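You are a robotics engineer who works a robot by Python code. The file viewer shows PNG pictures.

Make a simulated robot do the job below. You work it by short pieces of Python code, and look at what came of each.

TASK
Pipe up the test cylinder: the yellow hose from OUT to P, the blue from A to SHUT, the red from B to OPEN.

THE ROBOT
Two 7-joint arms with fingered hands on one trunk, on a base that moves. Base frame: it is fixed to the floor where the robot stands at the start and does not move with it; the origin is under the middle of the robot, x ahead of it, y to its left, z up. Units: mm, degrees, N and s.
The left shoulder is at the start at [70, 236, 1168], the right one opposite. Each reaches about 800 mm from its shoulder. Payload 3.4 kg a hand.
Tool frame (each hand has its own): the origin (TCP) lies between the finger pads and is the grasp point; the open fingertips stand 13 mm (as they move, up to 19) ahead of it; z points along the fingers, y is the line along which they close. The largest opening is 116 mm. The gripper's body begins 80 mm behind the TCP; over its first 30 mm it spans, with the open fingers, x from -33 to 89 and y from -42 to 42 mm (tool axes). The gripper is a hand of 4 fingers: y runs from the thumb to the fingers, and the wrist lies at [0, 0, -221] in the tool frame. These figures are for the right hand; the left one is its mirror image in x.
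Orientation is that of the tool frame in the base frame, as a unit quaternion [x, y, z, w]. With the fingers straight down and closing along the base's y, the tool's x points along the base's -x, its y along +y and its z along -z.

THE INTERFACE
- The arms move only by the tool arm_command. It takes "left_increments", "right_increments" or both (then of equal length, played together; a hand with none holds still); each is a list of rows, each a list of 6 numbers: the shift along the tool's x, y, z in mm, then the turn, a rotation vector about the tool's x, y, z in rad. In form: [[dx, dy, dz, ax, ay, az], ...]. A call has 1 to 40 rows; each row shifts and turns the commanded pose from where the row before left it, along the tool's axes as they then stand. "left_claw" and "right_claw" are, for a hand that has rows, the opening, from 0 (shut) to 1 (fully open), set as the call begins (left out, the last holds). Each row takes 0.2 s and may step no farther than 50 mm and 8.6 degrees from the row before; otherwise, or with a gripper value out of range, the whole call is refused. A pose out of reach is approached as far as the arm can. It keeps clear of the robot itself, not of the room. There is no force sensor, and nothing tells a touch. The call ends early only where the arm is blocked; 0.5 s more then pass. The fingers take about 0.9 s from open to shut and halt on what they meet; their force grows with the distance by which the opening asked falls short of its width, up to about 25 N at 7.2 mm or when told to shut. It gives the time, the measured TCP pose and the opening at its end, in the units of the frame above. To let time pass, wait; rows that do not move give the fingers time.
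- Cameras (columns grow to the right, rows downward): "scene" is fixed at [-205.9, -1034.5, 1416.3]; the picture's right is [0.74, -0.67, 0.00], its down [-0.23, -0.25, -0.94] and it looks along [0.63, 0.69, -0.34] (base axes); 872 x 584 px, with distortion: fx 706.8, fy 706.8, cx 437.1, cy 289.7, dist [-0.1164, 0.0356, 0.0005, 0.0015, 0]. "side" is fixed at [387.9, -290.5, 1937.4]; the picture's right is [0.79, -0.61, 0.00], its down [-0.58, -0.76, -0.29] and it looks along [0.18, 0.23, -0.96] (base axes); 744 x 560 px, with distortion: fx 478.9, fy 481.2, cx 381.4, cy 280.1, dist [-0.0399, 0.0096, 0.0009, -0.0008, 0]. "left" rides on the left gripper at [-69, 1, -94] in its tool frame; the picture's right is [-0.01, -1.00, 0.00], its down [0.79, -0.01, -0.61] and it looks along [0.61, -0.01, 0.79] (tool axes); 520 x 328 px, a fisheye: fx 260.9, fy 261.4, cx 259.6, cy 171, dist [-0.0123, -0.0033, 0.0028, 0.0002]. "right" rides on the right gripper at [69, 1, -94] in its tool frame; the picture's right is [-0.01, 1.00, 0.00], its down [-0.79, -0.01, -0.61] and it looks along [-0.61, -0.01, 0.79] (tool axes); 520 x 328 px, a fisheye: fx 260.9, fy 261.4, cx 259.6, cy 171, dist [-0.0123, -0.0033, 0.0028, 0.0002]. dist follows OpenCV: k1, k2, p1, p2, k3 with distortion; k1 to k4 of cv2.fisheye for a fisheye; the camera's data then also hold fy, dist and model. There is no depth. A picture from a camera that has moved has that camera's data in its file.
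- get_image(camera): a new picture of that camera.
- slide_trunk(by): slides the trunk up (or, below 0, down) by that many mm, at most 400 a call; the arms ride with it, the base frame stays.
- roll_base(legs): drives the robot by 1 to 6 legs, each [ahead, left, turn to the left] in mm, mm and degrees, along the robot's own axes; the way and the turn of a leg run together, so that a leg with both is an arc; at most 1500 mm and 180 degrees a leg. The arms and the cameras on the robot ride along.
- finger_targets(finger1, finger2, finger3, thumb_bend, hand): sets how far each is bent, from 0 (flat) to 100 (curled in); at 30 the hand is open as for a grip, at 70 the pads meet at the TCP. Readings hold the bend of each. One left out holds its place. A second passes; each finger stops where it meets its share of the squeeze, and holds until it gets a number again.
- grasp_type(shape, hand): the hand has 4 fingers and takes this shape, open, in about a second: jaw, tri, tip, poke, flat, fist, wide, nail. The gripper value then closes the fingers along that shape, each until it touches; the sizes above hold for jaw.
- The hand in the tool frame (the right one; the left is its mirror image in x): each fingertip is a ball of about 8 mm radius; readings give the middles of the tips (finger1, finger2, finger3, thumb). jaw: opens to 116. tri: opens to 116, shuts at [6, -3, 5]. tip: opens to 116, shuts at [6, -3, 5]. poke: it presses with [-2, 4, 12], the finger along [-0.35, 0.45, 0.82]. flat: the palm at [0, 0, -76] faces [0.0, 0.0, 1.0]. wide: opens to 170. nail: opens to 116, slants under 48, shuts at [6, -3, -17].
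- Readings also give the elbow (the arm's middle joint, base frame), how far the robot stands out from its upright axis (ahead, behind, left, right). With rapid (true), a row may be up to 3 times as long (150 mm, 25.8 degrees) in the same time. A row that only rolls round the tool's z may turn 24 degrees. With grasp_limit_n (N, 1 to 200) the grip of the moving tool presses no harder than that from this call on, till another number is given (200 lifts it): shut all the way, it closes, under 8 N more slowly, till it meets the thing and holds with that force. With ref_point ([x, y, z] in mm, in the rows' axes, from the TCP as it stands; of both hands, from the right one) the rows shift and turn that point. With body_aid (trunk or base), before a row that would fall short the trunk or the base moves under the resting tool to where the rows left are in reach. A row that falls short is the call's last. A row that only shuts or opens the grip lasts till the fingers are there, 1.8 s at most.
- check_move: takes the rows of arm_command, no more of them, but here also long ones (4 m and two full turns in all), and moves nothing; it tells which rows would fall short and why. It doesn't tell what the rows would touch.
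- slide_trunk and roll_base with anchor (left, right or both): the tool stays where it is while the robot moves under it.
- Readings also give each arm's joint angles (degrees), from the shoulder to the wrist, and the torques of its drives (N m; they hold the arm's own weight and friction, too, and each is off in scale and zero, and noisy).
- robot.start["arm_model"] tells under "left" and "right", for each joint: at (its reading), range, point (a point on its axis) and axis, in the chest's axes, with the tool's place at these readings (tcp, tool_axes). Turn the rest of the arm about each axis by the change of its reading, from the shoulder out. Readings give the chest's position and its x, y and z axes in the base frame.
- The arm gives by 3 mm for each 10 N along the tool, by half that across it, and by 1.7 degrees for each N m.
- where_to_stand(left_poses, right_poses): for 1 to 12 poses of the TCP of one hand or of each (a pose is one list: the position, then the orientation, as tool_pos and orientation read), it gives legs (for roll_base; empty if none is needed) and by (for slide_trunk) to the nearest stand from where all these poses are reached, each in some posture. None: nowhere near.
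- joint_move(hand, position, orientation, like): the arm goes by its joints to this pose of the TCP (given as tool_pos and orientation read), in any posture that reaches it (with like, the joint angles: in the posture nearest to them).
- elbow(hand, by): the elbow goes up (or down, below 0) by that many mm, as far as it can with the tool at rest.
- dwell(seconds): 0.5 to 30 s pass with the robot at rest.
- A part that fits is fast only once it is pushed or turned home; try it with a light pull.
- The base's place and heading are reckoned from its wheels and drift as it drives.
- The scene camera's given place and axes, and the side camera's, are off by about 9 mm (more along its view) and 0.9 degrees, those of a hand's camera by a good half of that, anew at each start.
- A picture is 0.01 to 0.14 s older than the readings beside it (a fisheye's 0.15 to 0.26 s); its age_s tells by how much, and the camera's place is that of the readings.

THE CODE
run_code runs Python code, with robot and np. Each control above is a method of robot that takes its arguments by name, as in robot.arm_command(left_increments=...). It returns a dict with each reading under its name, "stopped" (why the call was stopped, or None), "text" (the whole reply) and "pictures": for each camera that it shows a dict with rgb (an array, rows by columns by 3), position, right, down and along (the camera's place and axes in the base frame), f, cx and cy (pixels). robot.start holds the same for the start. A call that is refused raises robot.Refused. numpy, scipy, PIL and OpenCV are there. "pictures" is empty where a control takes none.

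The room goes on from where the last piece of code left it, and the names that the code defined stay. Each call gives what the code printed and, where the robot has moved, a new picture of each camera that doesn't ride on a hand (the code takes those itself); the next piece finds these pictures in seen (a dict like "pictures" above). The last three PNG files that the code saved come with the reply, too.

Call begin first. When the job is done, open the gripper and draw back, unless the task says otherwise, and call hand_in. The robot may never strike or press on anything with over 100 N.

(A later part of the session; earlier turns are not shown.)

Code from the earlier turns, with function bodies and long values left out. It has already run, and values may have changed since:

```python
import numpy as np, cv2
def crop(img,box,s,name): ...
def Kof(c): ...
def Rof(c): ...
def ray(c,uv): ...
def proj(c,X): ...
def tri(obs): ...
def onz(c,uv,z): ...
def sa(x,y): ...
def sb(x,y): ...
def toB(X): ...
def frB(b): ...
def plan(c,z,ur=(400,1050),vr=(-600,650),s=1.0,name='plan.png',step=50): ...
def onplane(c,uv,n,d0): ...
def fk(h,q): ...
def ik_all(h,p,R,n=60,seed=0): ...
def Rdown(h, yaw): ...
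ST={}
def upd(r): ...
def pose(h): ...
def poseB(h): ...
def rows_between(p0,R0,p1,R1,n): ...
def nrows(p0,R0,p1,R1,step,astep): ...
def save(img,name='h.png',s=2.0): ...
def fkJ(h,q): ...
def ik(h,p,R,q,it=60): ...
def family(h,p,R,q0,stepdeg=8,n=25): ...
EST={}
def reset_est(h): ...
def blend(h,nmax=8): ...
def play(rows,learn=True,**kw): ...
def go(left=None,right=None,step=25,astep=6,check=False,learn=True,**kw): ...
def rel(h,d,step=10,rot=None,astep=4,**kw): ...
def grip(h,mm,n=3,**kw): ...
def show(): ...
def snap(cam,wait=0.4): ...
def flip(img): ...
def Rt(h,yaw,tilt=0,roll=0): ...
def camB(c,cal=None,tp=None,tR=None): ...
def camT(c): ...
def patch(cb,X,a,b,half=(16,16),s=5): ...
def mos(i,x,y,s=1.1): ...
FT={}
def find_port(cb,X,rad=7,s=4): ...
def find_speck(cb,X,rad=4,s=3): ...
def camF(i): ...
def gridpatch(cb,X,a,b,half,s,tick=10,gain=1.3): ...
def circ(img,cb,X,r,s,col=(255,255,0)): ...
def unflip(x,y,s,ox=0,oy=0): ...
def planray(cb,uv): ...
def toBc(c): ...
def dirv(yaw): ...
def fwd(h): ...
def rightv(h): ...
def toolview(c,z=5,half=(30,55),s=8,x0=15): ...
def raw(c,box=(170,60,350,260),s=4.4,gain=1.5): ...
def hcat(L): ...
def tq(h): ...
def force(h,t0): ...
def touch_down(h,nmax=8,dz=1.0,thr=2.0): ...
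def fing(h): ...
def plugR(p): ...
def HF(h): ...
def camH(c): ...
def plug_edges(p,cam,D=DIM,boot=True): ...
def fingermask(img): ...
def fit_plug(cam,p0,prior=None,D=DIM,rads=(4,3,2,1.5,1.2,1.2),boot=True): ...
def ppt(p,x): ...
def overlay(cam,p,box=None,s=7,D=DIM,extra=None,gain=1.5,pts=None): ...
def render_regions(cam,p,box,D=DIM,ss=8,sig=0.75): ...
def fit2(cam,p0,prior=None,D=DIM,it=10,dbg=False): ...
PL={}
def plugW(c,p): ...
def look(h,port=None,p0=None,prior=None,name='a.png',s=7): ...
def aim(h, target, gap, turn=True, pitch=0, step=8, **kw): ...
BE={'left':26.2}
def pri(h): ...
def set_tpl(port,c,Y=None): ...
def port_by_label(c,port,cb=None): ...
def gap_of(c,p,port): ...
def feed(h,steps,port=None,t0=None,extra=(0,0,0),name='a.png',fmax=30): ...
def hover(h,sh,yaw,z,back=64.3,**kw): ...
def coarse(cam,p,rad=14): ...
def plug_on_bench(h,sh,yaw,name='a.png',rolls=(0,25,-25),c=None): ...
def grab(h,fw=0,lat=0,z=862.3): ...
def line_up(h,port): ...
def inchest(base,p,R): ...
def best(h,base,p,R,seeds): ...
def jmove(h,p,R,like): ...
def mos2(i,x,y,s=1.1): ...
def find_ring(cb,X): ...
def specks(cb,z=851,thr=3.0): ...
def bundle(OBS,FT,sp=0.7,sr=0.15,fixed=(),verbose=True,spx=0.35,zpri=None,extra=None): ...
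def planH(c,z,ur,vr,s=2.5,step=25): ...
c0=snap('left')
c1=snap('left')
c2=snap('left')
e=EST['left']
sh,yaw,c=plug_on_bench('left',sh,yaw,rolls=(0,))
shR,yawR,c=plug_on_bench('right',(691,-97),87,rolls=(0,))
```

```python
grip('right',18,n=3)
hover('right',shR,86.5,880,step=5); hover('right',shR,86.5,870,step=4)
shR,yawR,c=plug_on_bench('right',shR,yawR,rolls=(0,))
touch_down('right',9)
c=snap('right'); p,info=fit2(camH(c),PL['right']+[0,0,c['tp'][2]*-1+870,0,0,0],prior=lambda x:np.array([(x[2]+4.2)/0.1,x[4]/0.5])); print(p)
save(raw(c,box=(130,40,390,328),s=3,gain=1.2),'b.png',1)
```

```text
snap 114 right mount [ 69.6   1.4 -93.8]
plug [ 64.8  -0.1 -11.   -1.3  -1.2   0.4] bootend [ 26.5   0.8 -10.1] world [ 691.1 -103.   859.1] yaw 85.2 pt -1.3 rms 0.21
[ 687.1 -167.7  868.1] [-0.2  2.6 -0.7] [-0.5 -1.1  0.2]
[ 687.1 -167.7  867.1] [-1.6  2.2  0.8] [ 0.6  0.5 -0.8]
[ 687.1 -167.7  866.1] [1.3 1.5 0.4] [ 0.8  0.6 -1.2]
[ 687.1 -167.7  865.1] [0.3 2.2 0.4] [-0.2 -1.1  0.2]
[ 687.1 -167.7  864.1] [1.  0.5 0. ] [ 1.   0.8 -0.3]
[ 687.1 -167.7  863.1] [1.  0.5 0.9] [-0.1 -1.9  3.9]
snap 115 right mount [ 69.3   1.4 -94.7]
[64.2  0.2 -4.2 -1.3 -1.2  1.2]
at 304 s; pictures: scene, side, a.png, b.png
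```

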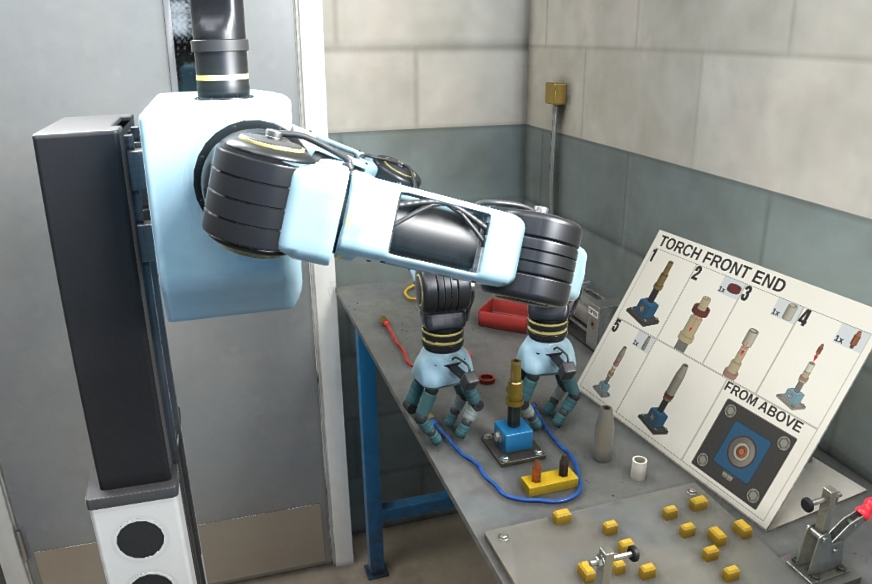

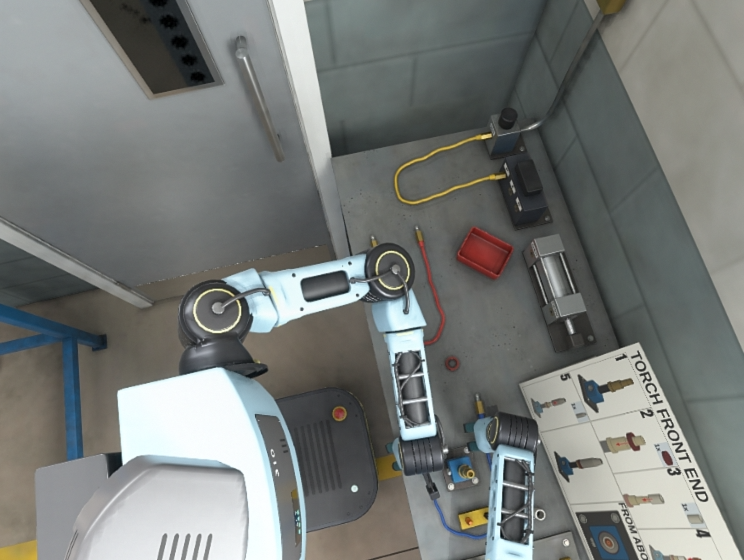

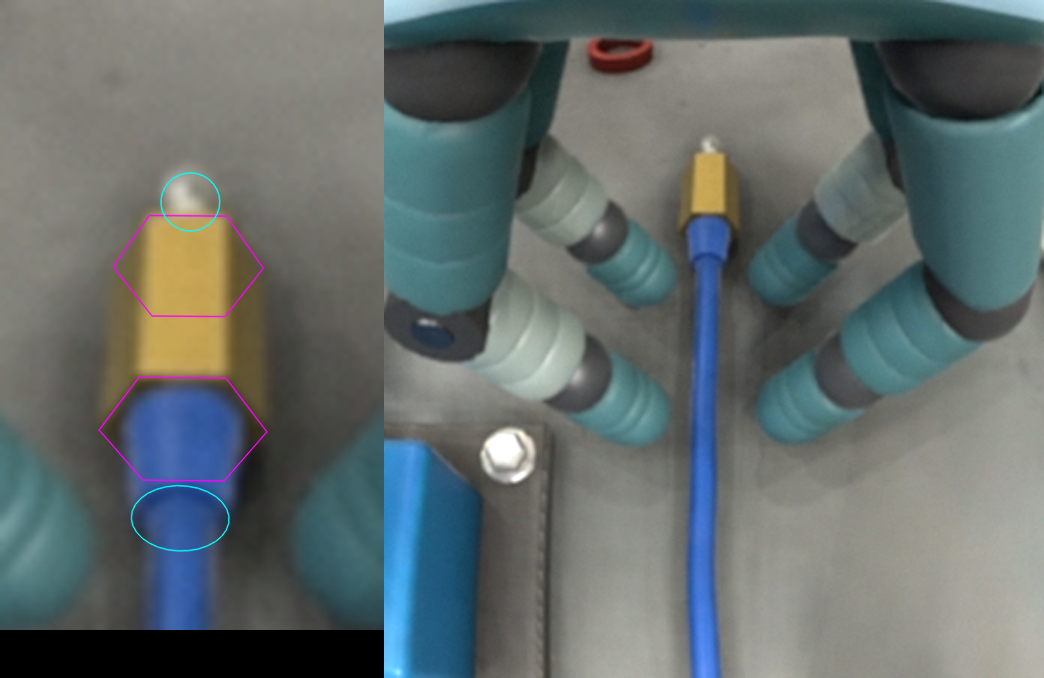

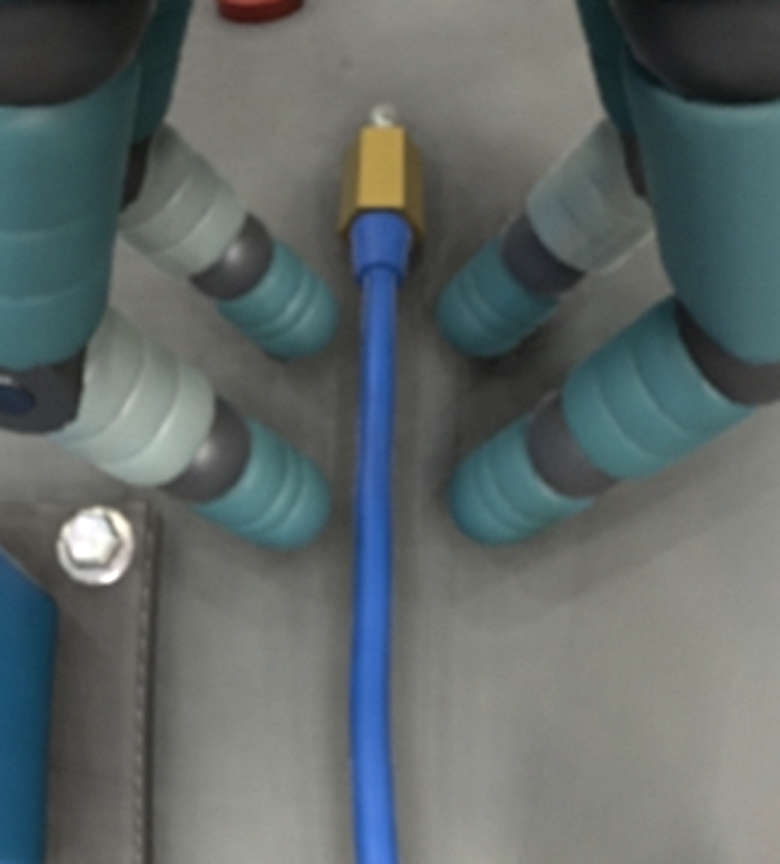

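```python
BE['right']=26.0
grip('right',0,n=5,grasp_limit_n=200,learn=False); fing('right'); PL['right']=np.array([64,0,-12,0,-6,0.])
rel('left',dirv(98.5)*-0.5,learn=False)
touch_down('left',6)
c=snap('left'); p,info=fit2(camH(c),[64,0.7,-4.3,0.5,0,0],prior=lambda x:np.array([(x[2]+4.2)/0.05,x[4]/0.5])); print(p); BE['left']=ppt(p,-38.3)[0]
save(raw(c,box=(130,40,390,328),s=3,gain=1.2),'b.png',1)
```

```text
right 0.0 [[18.9, 8.2, 6.2], [-19.2, 8.4, 5.9], [-19.6, -7.9, 5.4], [18.5, -6.4, 6.1]] [70.0, 68.0, 69.0, 70.0]
[ 526.  -160.8  864.8] [1.  1.  1.4] [ 0.2 -1.4  0.1]
[ 526.  -160.8  863.8] [ 1.4 -0.4  0.4] [ 0.1 -0.9  0.2]
[ 526.  -160.8  862.8] [ 1.1 -0.8  1.3] [ 0.9 -0.2  2.4]
snap 116 left mount [-68.1   1.9 -94.4]
[64.5  0.8 -4.2  0.5  0.4 -0.3]
at 309 s; pictures: scene, side, b.png
```

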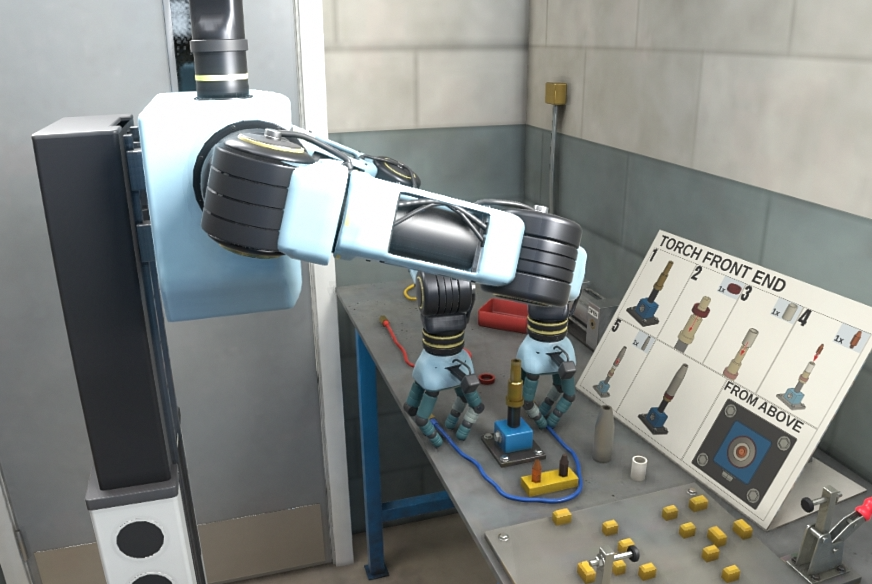

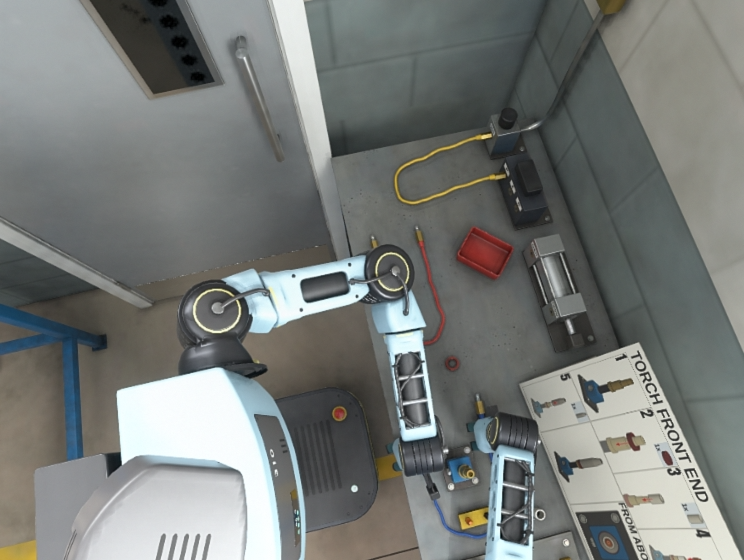

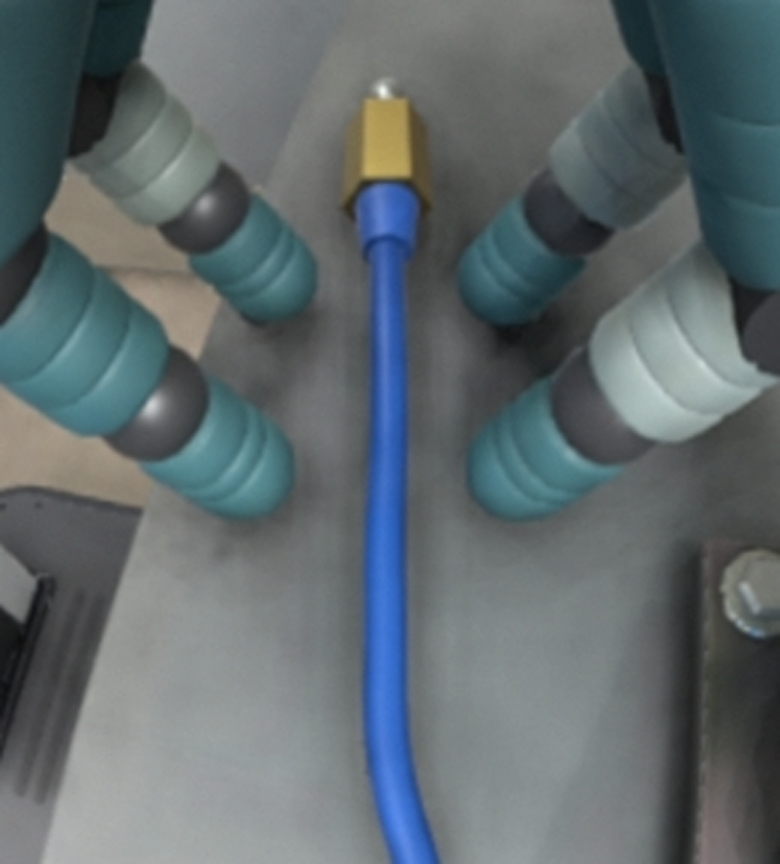

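```python
grip('left',0,n=5,grasp_limit_n=200,learn=False); fing('left'); PL['left']=np.array([64.3,0,-12,0,-6,0.])
go(left=((527,-162,885),None),right=((690,-168,885),None),step=6)
go(left=((528,-172,920),None),right=((695,-177,920),None),step=6)
cl=look('left',prior=pri('left'),name=None,s=5); cr=look('right',prior=pri('right'),name=None,s=5)
save(hcat([cl['ov'],cr['ov']]),'a.png',1)
def scene_crop(name='b.png',box=(400,300,680,540),s=4): crop(snap('scene',0.1)['rgb'],box,s,name)
scene_crop()
```

```text
left 0.1 [[-19.2, 11.7, 5.4], [19.1, 11.0, 6.6], [19.2, -8.5, 6.4], [-19.0, -3.9, 5.3]] [68.0, 68.0, 70.0, 70.0]
snap 117 left mount [-69.6   1.  -94. ]
plug in hand [ 64.2   0.1 -10.5   1.2  -6.6  -7.8] bootend [26.2 -0.7 -6.1] rms 0.26 | world sh [ 518.8 -108.5  909.4] tip [516.2 -92.8 907.5] yaw 99.6 pitch -6.8
snap 118 right mount [ 69.3   1.4 -94.6]
plug in hand [ 64.   -2.  -11.5  -2.2  -8.2  -0.6] bootend [26.2 -0.6 -6.1] rms 0.23 | world sh [ 700.7 -113.1  908.3] tip [702.3 -97.4 906. ] yaw 84.3 pitch -8.3
at 314 s; pictures: scene, side, a.png, b.png
```

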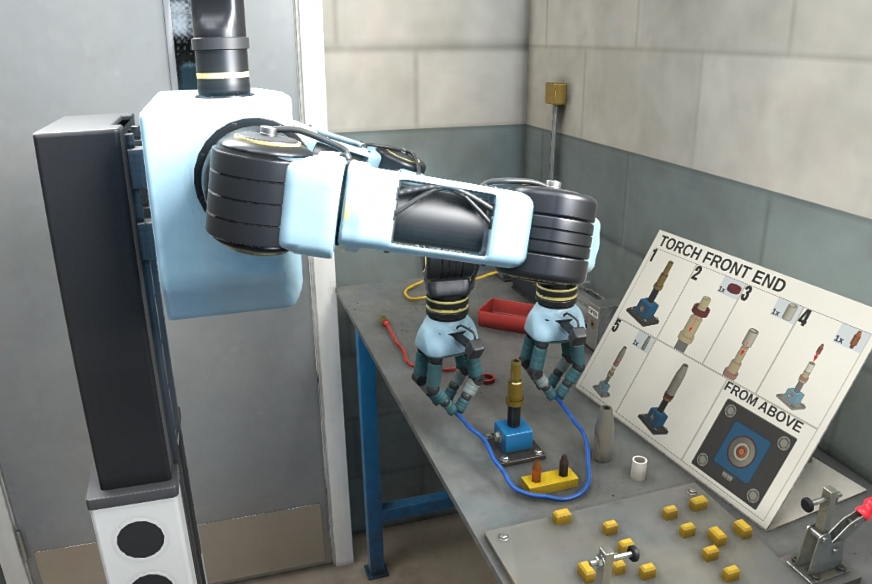

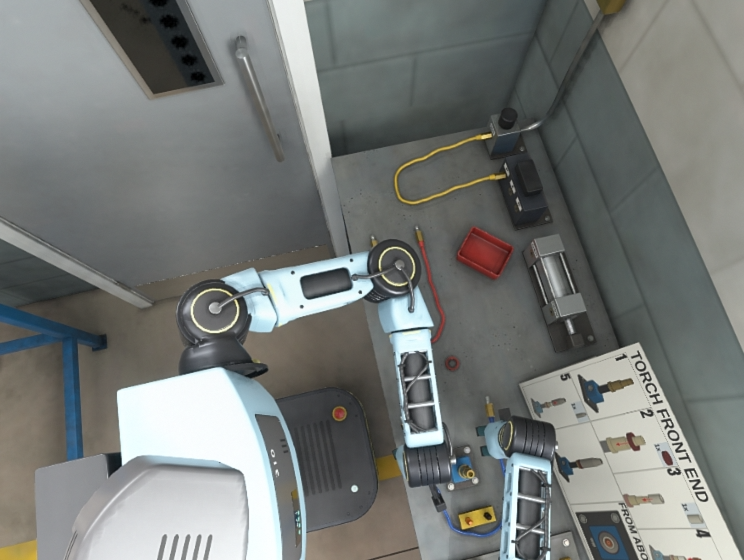

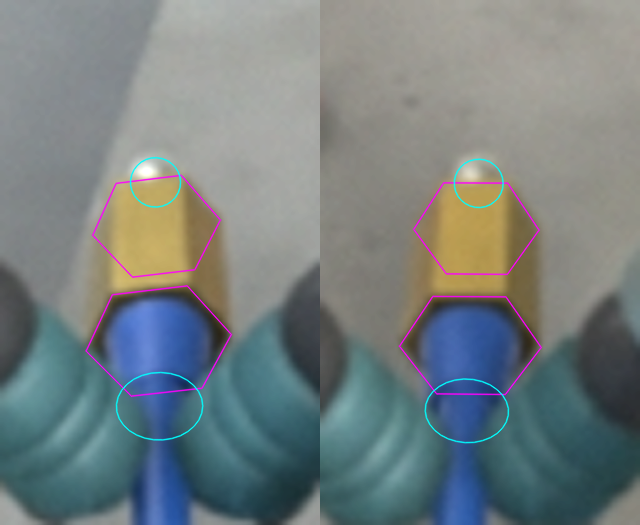

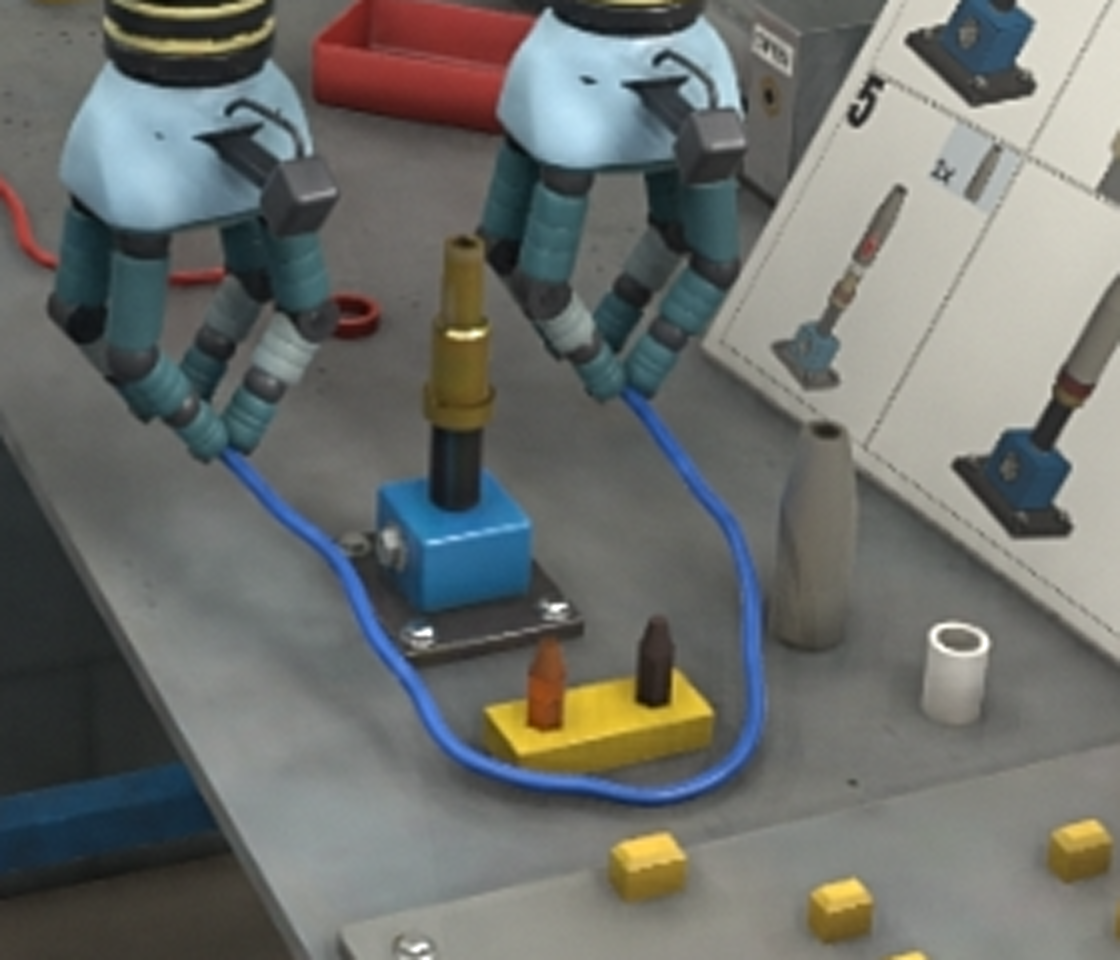

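```python
go(left=((528,-180,990),None),right=((696,-184,990),None),step=7); scene_crop(box=(400,270,680,520))
```

```text
at 317 s; pictures: scene, side, b.png
```

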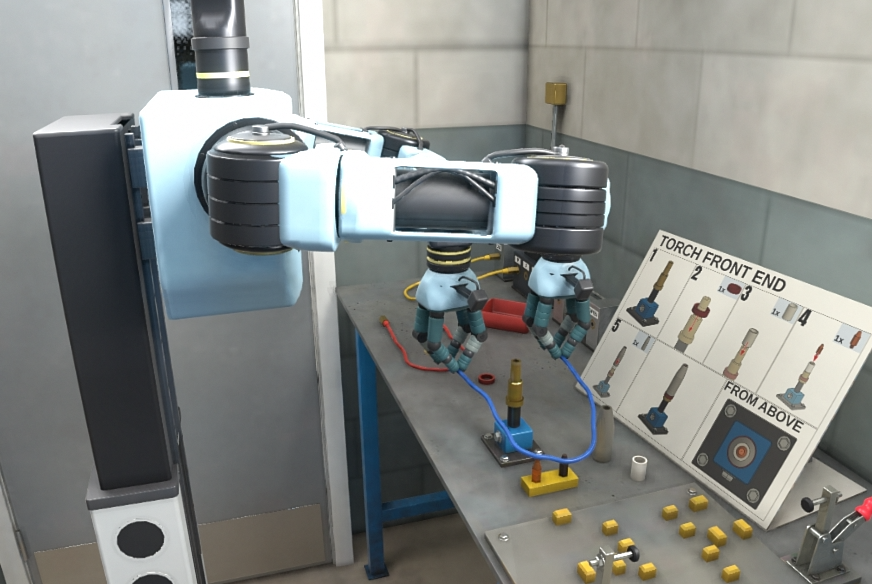

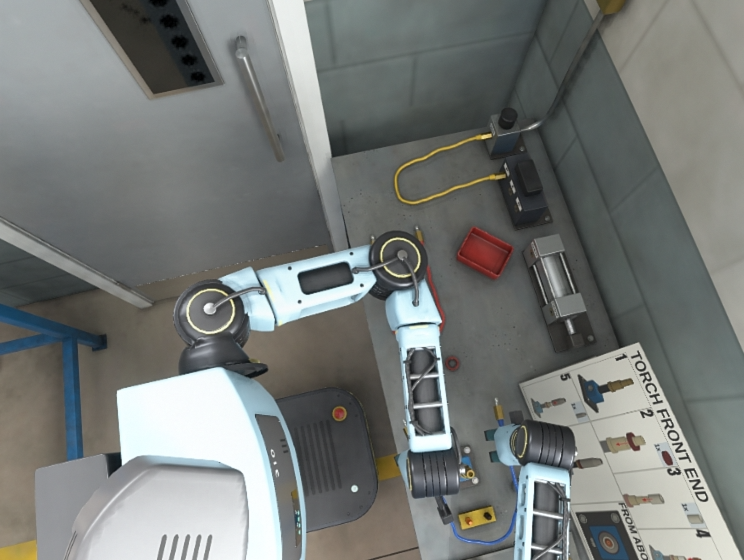

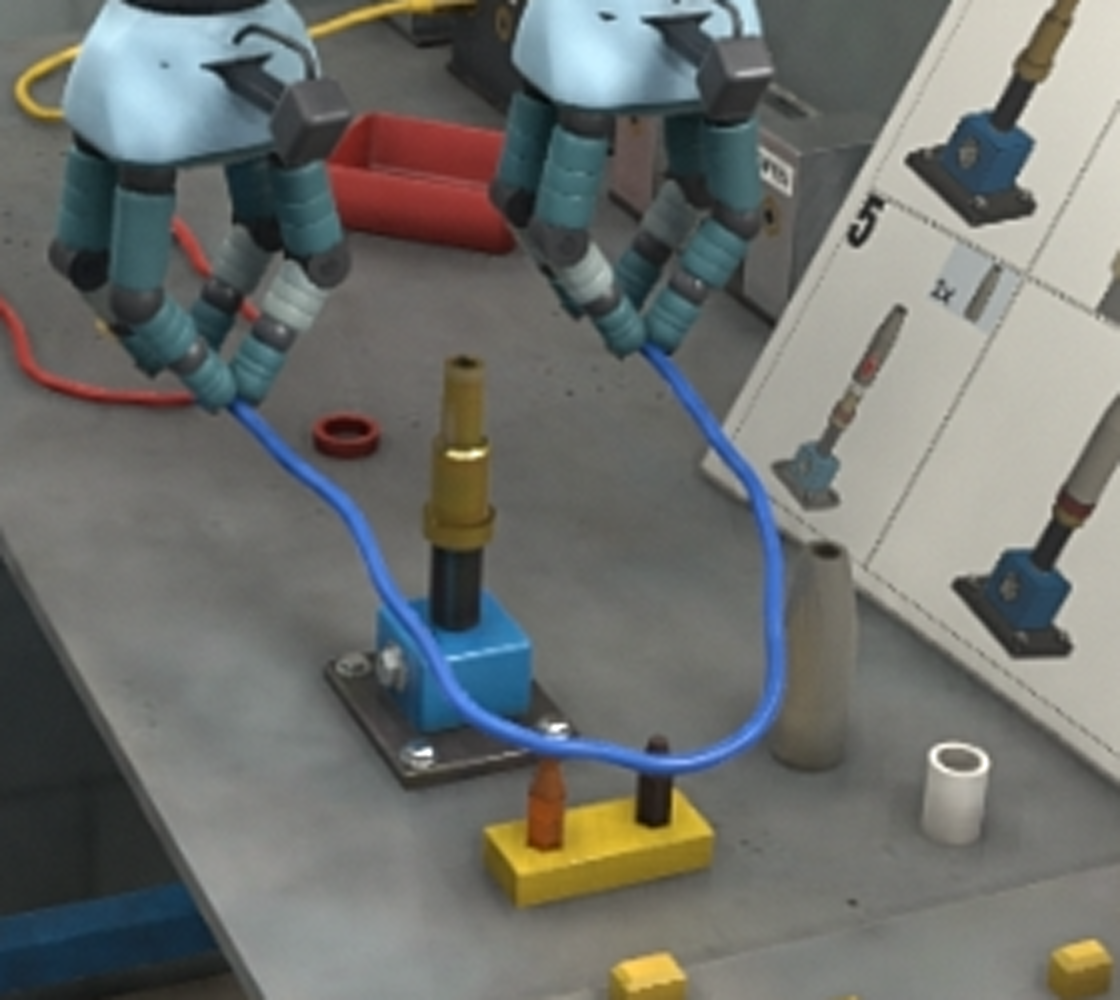

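```python
go(left=((528,-180,1115),None),right=((692,-184,1115),None),step=10); show(); scene_crop(box=(400,220,680,480))
sL=[[70,30,-95,80,75,-75,-60]]; sR=[[70,5,-100,70,70,-75,-10]]
for base in ((380,-10,1285,15),(380,-20,1285,25),(360,-10,1260,25),(400,-20,1285,20)):
    print('BASE',base)
    for h,p,yw,tl in (('left',(830,348,913),0,6),('left',(760,348,950),0,6),('right',(830,188,913),0,6),('right',(760,180,950),0,6)):
        b=best(h,base,p,Rt(h,yw,tl),sL if h=='left' else sR); print('  ',h,p,None if b is None else (round(b[0]),b[1],b[2]))
```

```text
left est [ 528.1 -179.9 1115. ] meas-est [ 0.7  0.6 -0.2] x [-0.147, 0.989, -0.001] z [0.002, -0.001, -1.0] op 0.1 elb [ 549.8  119.2 1283.4] q [88.9, 13.3, -79.0, 113.1, 93.0, -100.2, 108.3]
right est [ 691.8 -183.8 1115.1] meas-est [-1.5  1.7  0.5] x [-0.058, -0.998, 0.003] z [-0.002, -0.003, -1.0] op 0.0 elb [ 539.3 -449.1 1322.1] q [99.3, 19.0, -91.8, 85.3, 98.5, -92.0, -110.1]
chest [ 209.8 -150.9 1281.3] t 320.0
BASE (380, -10, 1285, 15)
   left (830, 348, 913) (46, array([ 72. ,  45.1, -91.9,  85.4,  75.4, -69.3, -62. ]), array([ 534.8,  455.7, 1218.9]))
   left (760, 348, 950) (36, array([  86.4,   58.9, -106.4,  107.6,   78.4,  -67.2,  -53.5]), array([ 485.3,  490.6, 1267. ]))
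   right (830, 188, 913) (17, array([ 72.8,  -5.5, -96.1,  59.6,  71.2, -77.1,  -6.3]), array([ 740. , -101.1, 1203.6]))
   right (760, 180, 950) (22, array([ 66. ,  -0.7, -85.2,  81. ,  59.7, -91.5,   5.4]), array([ 740.1, -124.7, 1177.1]))
BASE (380, -20, 1285, 25)
   left (830, 348, 913) (44, array([ 72.8,  27.6, -91.2,  70.2,  76.5, -70.8, -70.3]), array([ 519.9,  417.5, 1209.7]))
   left (760, 348, 950) (42, array([  86.1,   42.5, -105.3,   95.6,   82.1,  -67.3,  -59.7]), array([ 470.7,  464.2, 1263.3]))
   right (830, 188, 913) (32, array([ 73.7,   8.9, -96. ,  72.8,  70.8, -77.6,   2.5]), array([ 785.1, -107.2, 1205.9]))
   right (760, 180, 950) (32, array([  86.1,    9.3, -106.1,   90.5,   80. ,  -75.2,   18.9]), array([ 795.7, -105.5, 1259.3]))
BASE (360, -10, 1260, 25)
   left (830, 348, 913) (44, array([  83.1,   22.8, -103.4,   66.2,   88.6,  -67.1,  -70.3]), array([ 523.1,  415.4, 1222.5]))
   left (760, 348, 950) (43, array([  88.3,   38.9, -103.6,   92.6,   84.9,  -70.3,  -60. ]), array([ 466.3,  465.8, 1247.1]))
   right (830, 188, 913) (35, array([ 76.2,  11.9, -94.4,  74.3,  72.8, -79.5,   0.1]), array([ 773.3, -109. , 1193.8]))
   right (760, 180, 950) (36, array([  88.7,   13. , -104.4,   92.1,   82.4,  -76.9,   15.9]), array([ 782.3, -111.2, 1247.9]))
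BASE (400, -20, 1285, 20)
   left (830, 348, 913) (45, array([ 72.3,  40.9, -92.1,  84.2,  75.1, -69.8, -64.1]), array([ 530.2,  446.4, 1216. ]))
   left (760, 348, 950) (38, array([  86.4,   54.8, -106.4,  106.4,   78.8,  -67.2,  -55.7]), array([ 480.1,  481.4, 1266.3]))
   right (830, 188, 913) (24, array([ 64.6,   1.2, -84.8,  69.3,  58.8, -85. ,  -1.5]), array([ 770.3, -112.3, 1170.8]))
   right (760, 180, 950) (27, array([ 75.4,   3.5, -95.6,  87.3,  70. , -84.6,  16. ]), array([ 789.4, -117. , 1214.3]))
at 320 s; pictures: scene, side, b.png
```

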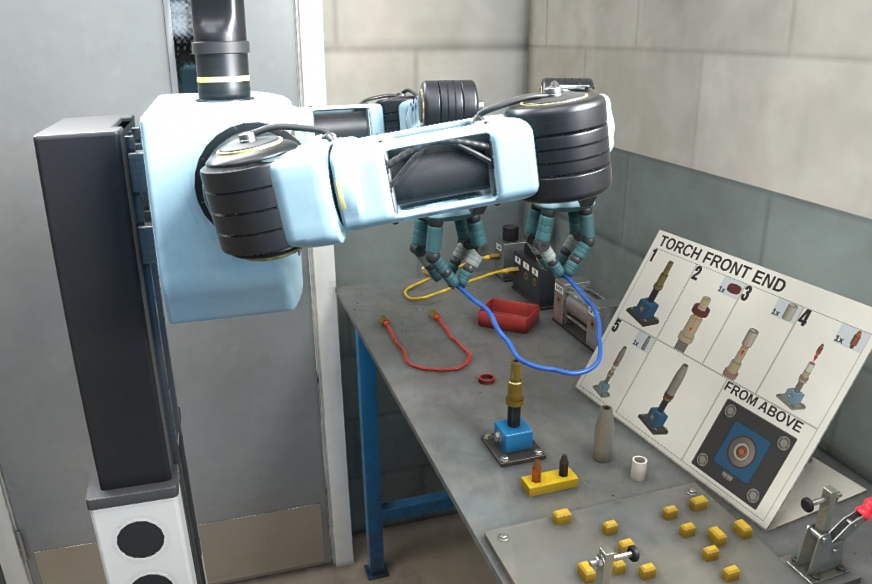

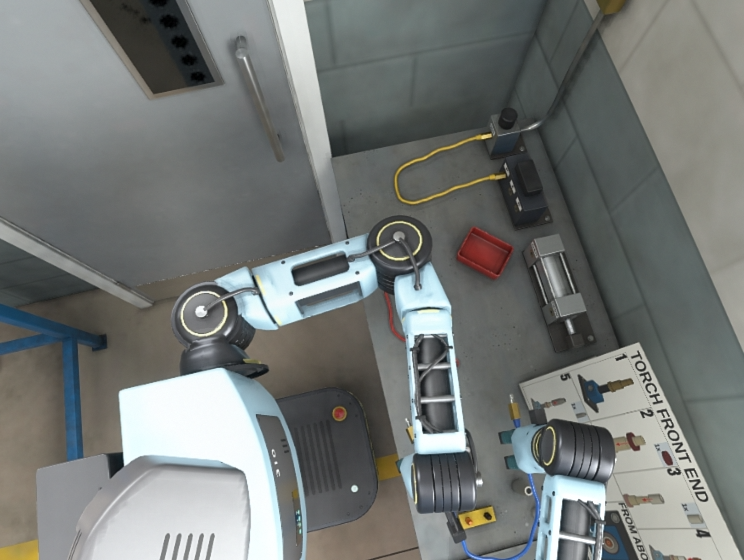

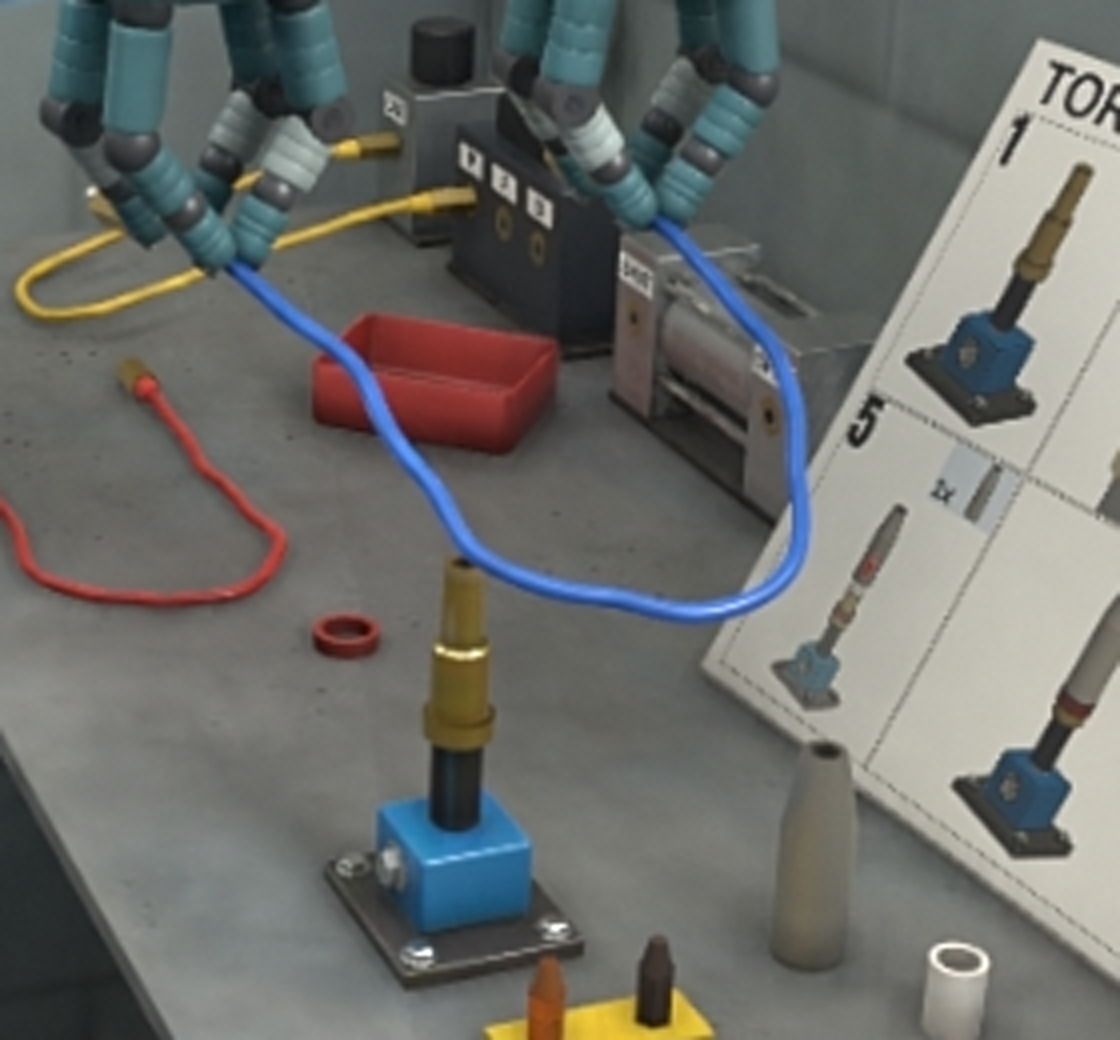

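```python
def pair(cen,yaw,half=82,toeL=4,toeR=0,tilt=0):
    l=np.cross([0,0,1],dirv(yaw)); cen=np.array(cen,float)
    return dict(left=(cen+half*l,Rt('left',yaw+toeL,tilt)),right=(cen-half*l,Rt('right',yaw+toeR,tilt)))
c0=np.array([610,-182,1115.]); c1=np.array([646,-40,1115.])
for k in range(1,7):
    t=k/6; r=go(**pair(c0+(c1-c0)*t,90-110*t,toeL=8-5*t,toeR=-3),step=15,astep=4)
    if r['stopped']: break
show(); fing('left'); fing('right')
```

```text
left est [ 674.2   37.  1115. ] meas-est [ 1.2 -0.1  0.2] x [0.957, -0.291, 0.003] z [0.002, -0.002, -1.0] op 0.1 elb [ 479.9  270.9 1274.4] q [85.2, 47.2, -74.7, 103.9, 89.3, -102.1, -50.9]
right est [ 617.8 -117.  1114.9] meas-est [-0.9  0.6 -0.6] x [-0.922, 0.388, -0.001] z [0.0, -0.002, -1.0] op 0.0 elb [ 545.8 -414.  1345.9] q [103.7, 11.4, -94.7, 94.2, 102.9, -87.1, 14.9]
chest [ 209.4 -151.1 1285. ] t 330.2
left 0.1 [[-19.6, 9.3, 3.6], [19.1, 10.0, 6.5], [19.2, -6.9, 6.0], [-19.0, -2.8, 4.3]] [69.0, 68.0, 70.0, 70.0]
right 0.0 [[19.4, 7.2, 7.1], [-19.2, 8.4, 5.9], [-19.5, -9.3, 6.4], [17.9, -7.7, 6.1]] [70.0, 68.0, 69.0, 70.0]
at 330 s; pictures: scene, side
```

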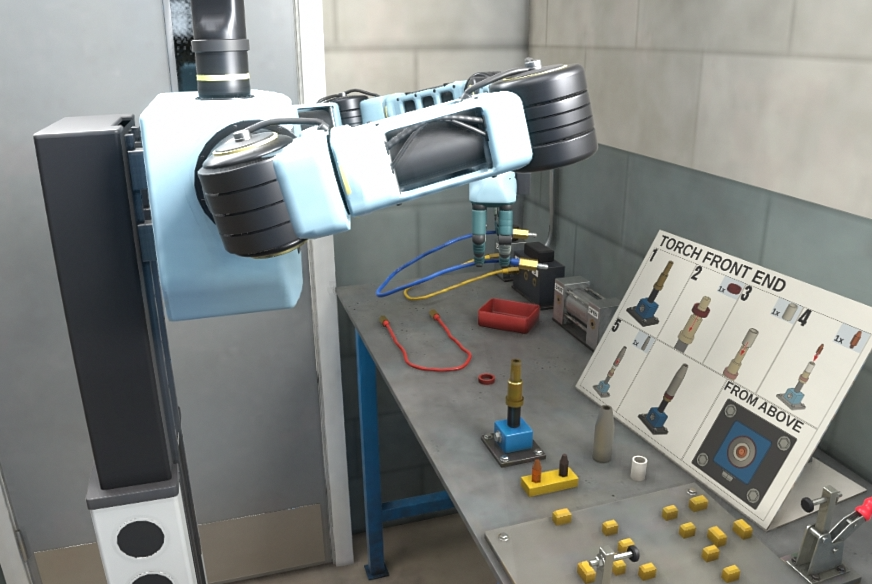

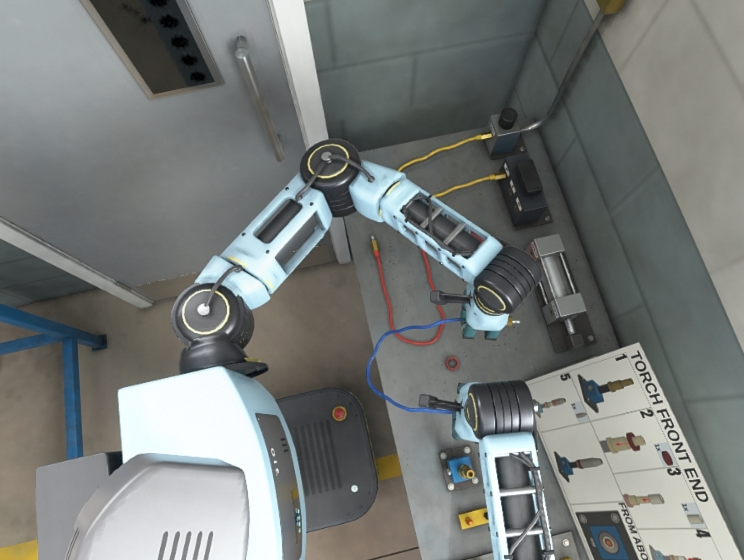

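```python
upd(robot.roll_base(legs=[[0,0,21.6],[189,38,0]])); reset_est('left'); reset_est('right'); show(); print(ST['robot x, y, heading'])
cl=look('left',prior=pri('left'),name=None,s=5); cr=look('right',prior=pri('right'),name=None,s=5)
save(np.vstack([flip(cl['rgb']),flip(cr['rgb'])]),'a.png',1.8)
```

```text
left est [ 730.1  296.9 1117. ] meas-est [0. 0. 0.] x [0.997, 0.077, 0.006] z [0.005, 0.003, -1.0] op 0.1 elb [ 467.7  441.6 1274.5] q [85.2, 47.3, -74.7, 104.1, 89.4, -102.1, -50.7]
right est [ 733.1  132.6 1117.2] meas-est [0. 0. 0.] x [-1.0, 0.027, -0.005] z [0.005, 0.003, -1.0] op 0.0 elb [ 774.5 -167.5 1347.2] q [103.7, 11.5, -94.7, 94.4, 103.0, -87.1, 15.0]
chest [ 365.9  -46.8 1283.6] t 333.3
[313.0, -200.0, -3.3]
snap 122 left mount [-63.9  -1.5 -92.1]
plug in hand [ 64.2  -0.1 -10.7   0.8  -7.3  -5.9] bootend [26.2 -0.6 -5.9] rms 0.25 | world sh [ 794.1  301.8 1106.6] tip [ 809.9  303.2 1104.7] yaw 5.2 pitch -7.0
snap 123 right mount [ 64.3   3.8 -91.1]
plug in hand [ 63.9  -2.5 -11.5  -3.1  -9.   -1. ] bootend [26.1 -0.4 -5.5] rms 0.44 | world sh [ 796.9  128.5 1106.1] tip [ 812.7  127.2 1103.7] yaw -4.6 pitch -8.7
at 334 s; pictures: scene, side, a.png
```

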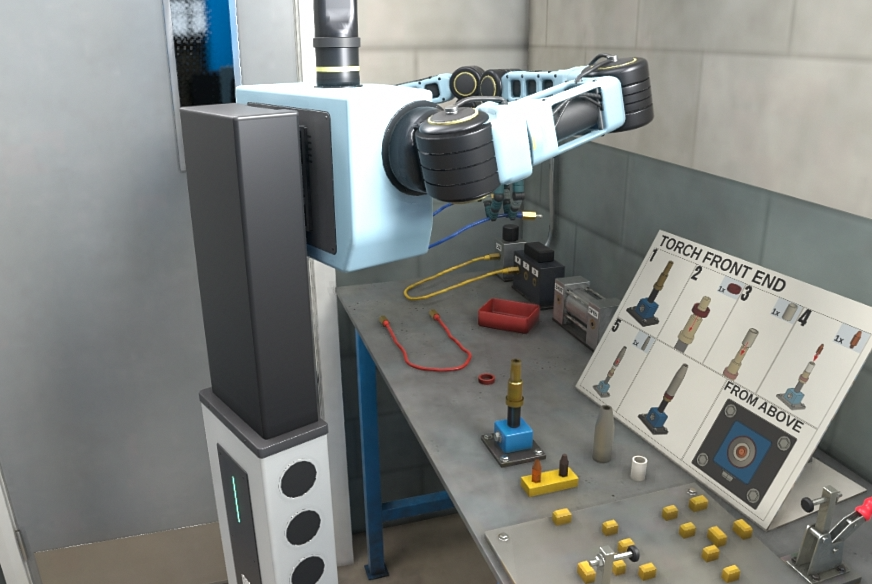

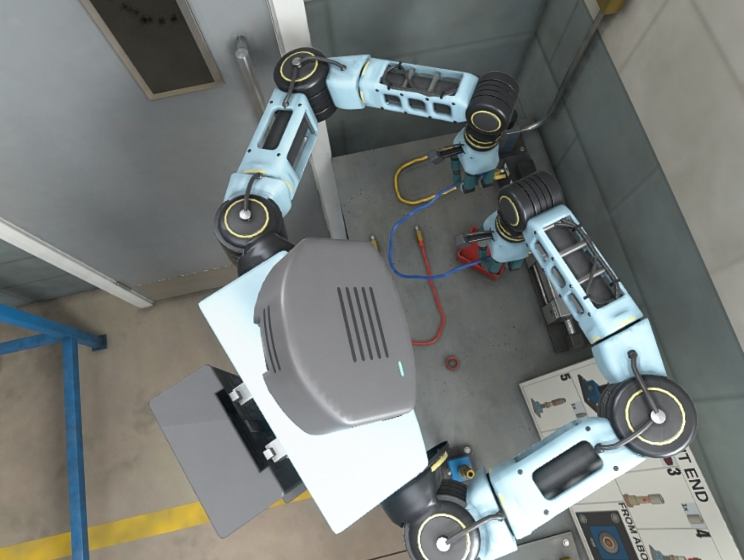

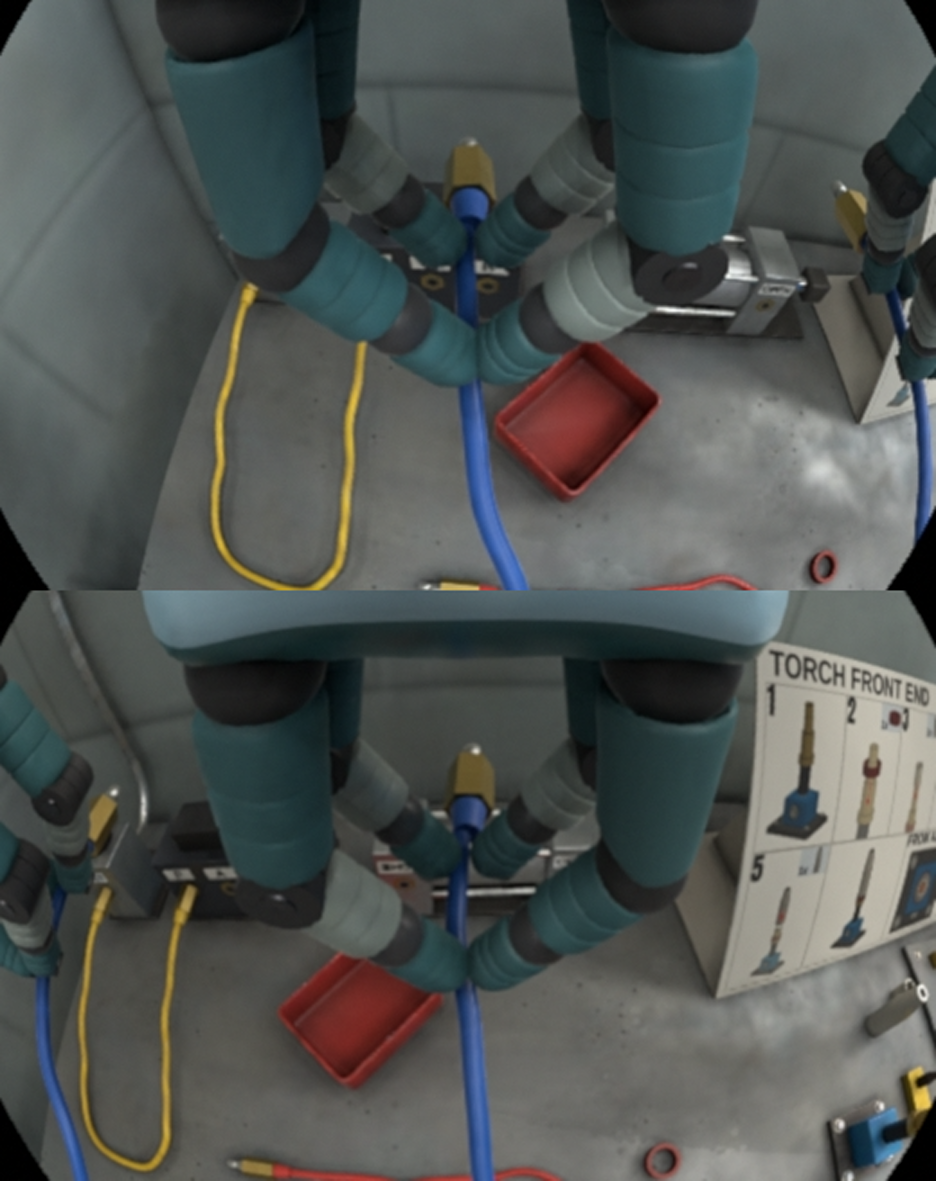

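```python
upd(robot.dwell(seconds=1.5)); reset_est('left'); reset_est('right'); show()
new=[]
for pl,pr_,tl in (((760,335,1030),(760,172,1030),4),((790,348,985),(790,186,985),6),((765,335,945),(765,175,945),7),((770,348,925),(765,186,932),7)):
    go(left=(pl,Rt('left',0,tl)),right=(pr_,Rt('right',1,tl+1)),step=12,astep=3); print(toB(ST['left_elbow']),toB(ST['right_elbow']))
    new+=[snap('left',0.7),snap('right',0.1)]
    for c,ks in ((new[-2],('A','B')),(new[-1],('SHUT',))):
        for k in ks:
            uv,sc,Y=find_port(camB(c),FT[k],rad=14); print(c['id'],k,round(sc,2),Y-FT[k])
save(np.vstack([np.hstack([flip(new[i]['rgb']),flip(new[i+1]['rgb'])]) for i in range(0,8,2)]),'a.png',1.1); show()
```

```text
left est [ 732.9  299.4 1115.4] meas-est [0. 0. 0.] x [0.997, 0.077, 0.004] z [0.004, 0.001, -1.0] op 0.1 elb [ 470.6  436.9 1273.4] q [85.2, 47.2, -74.7, 103.9, 89.3, -102.1, -50.8]
right est [ 735.3  135.2 1115.9] meas-est [0. 0. 0.] x [-1.0, 0.027, 0.0] z [0.0, 0.0, -1.0] op 0.0 elb [ 778.9 -170.7 1347.2] q [103.7, 11.4, -94.7, 94.2, 102.9, -87.1, 14.8]
chest [ 368.   -46.7 1282.7] t 335.1
[ 456.9  443.7 1240.5] [ 764.3 -126.9 1309.8]
snap 124 left mount [-67.7   1.2 -96. ]
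snap 125 right mount [ 69.5   1.2 -94.3]
124 A 0.48 [  0.  -10.8   4.1]
124 B 0.56 [ 0.  10.2  0.6]
125 SHUT 0.62 [ 0.  -7.5 -3.9]
[ 473.3  431.9 1228.9] [ 759.1 -111.1 1282.5]
snap 126 left mount [-69.    1.2 -93.4]
snap 127 right mount [ 68.7   0.7 -95.9]
126 A 0.54 [ 0.  -2.3  8.2]
126 B 0.94 [ 0.  -3.7  2.7]
127 SHUT 0.55 [ 0.  -0.5 -2.3]
[ 454.4  438.4 1211.2] [ 757.8 -114.6 1267. ]
snap 128 left mount [-67.8   1.  -93.3]
snap 129 right mount [ 69.5   0.7 -93.3]
128 A 0.68 [ 0.  -3.2  2.5]
128 B 0.47 [ 0.   2.4 13.3]
129 SHUT 0.76 [ 0.  -3.7 -1.9]
[ 454.7  433.  1206.7] [ 753.7  -99.2 1256.3]
snap 130 left mount [-69.4  -1.1 -94.6]
snap 131 right mount [ 69.4   0.5 -94.3]
130 A 0.71 [ 0.  -3.5  1.1]
130 B 0.47 [ 0.   4.4 11.3]
131 SHUT 0.37 [  0.    6.6 -16.8]
left est [770.  347.7 925. ] meas-est [ 0.1 -1.2  0. ] x [0.992, -0.004, 0.125] z [0.125, -0.001, -0.992] op 0.1 elb [ 454.7  433.  1206.7] q [66.6, 47.2, -83.4, 91.0, 70.9, -73.0, -66.7]
right est [765.1 186.1 932. ] meas-est [ 0.4  0.4 -0.1] x [-0.991, -0.017, -0.135] z [0.135, 0.002, -0.991] op 0.0 elb [ 753.7  -99.2 1256.3] q [86.1, -3.7, -110.7, 74.1, 83.5, -70.5, 11.6]
chest [ 368.4  -45.7 1287.8] t 342.2
at 342 s; pictures: scene, side, a.png
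```

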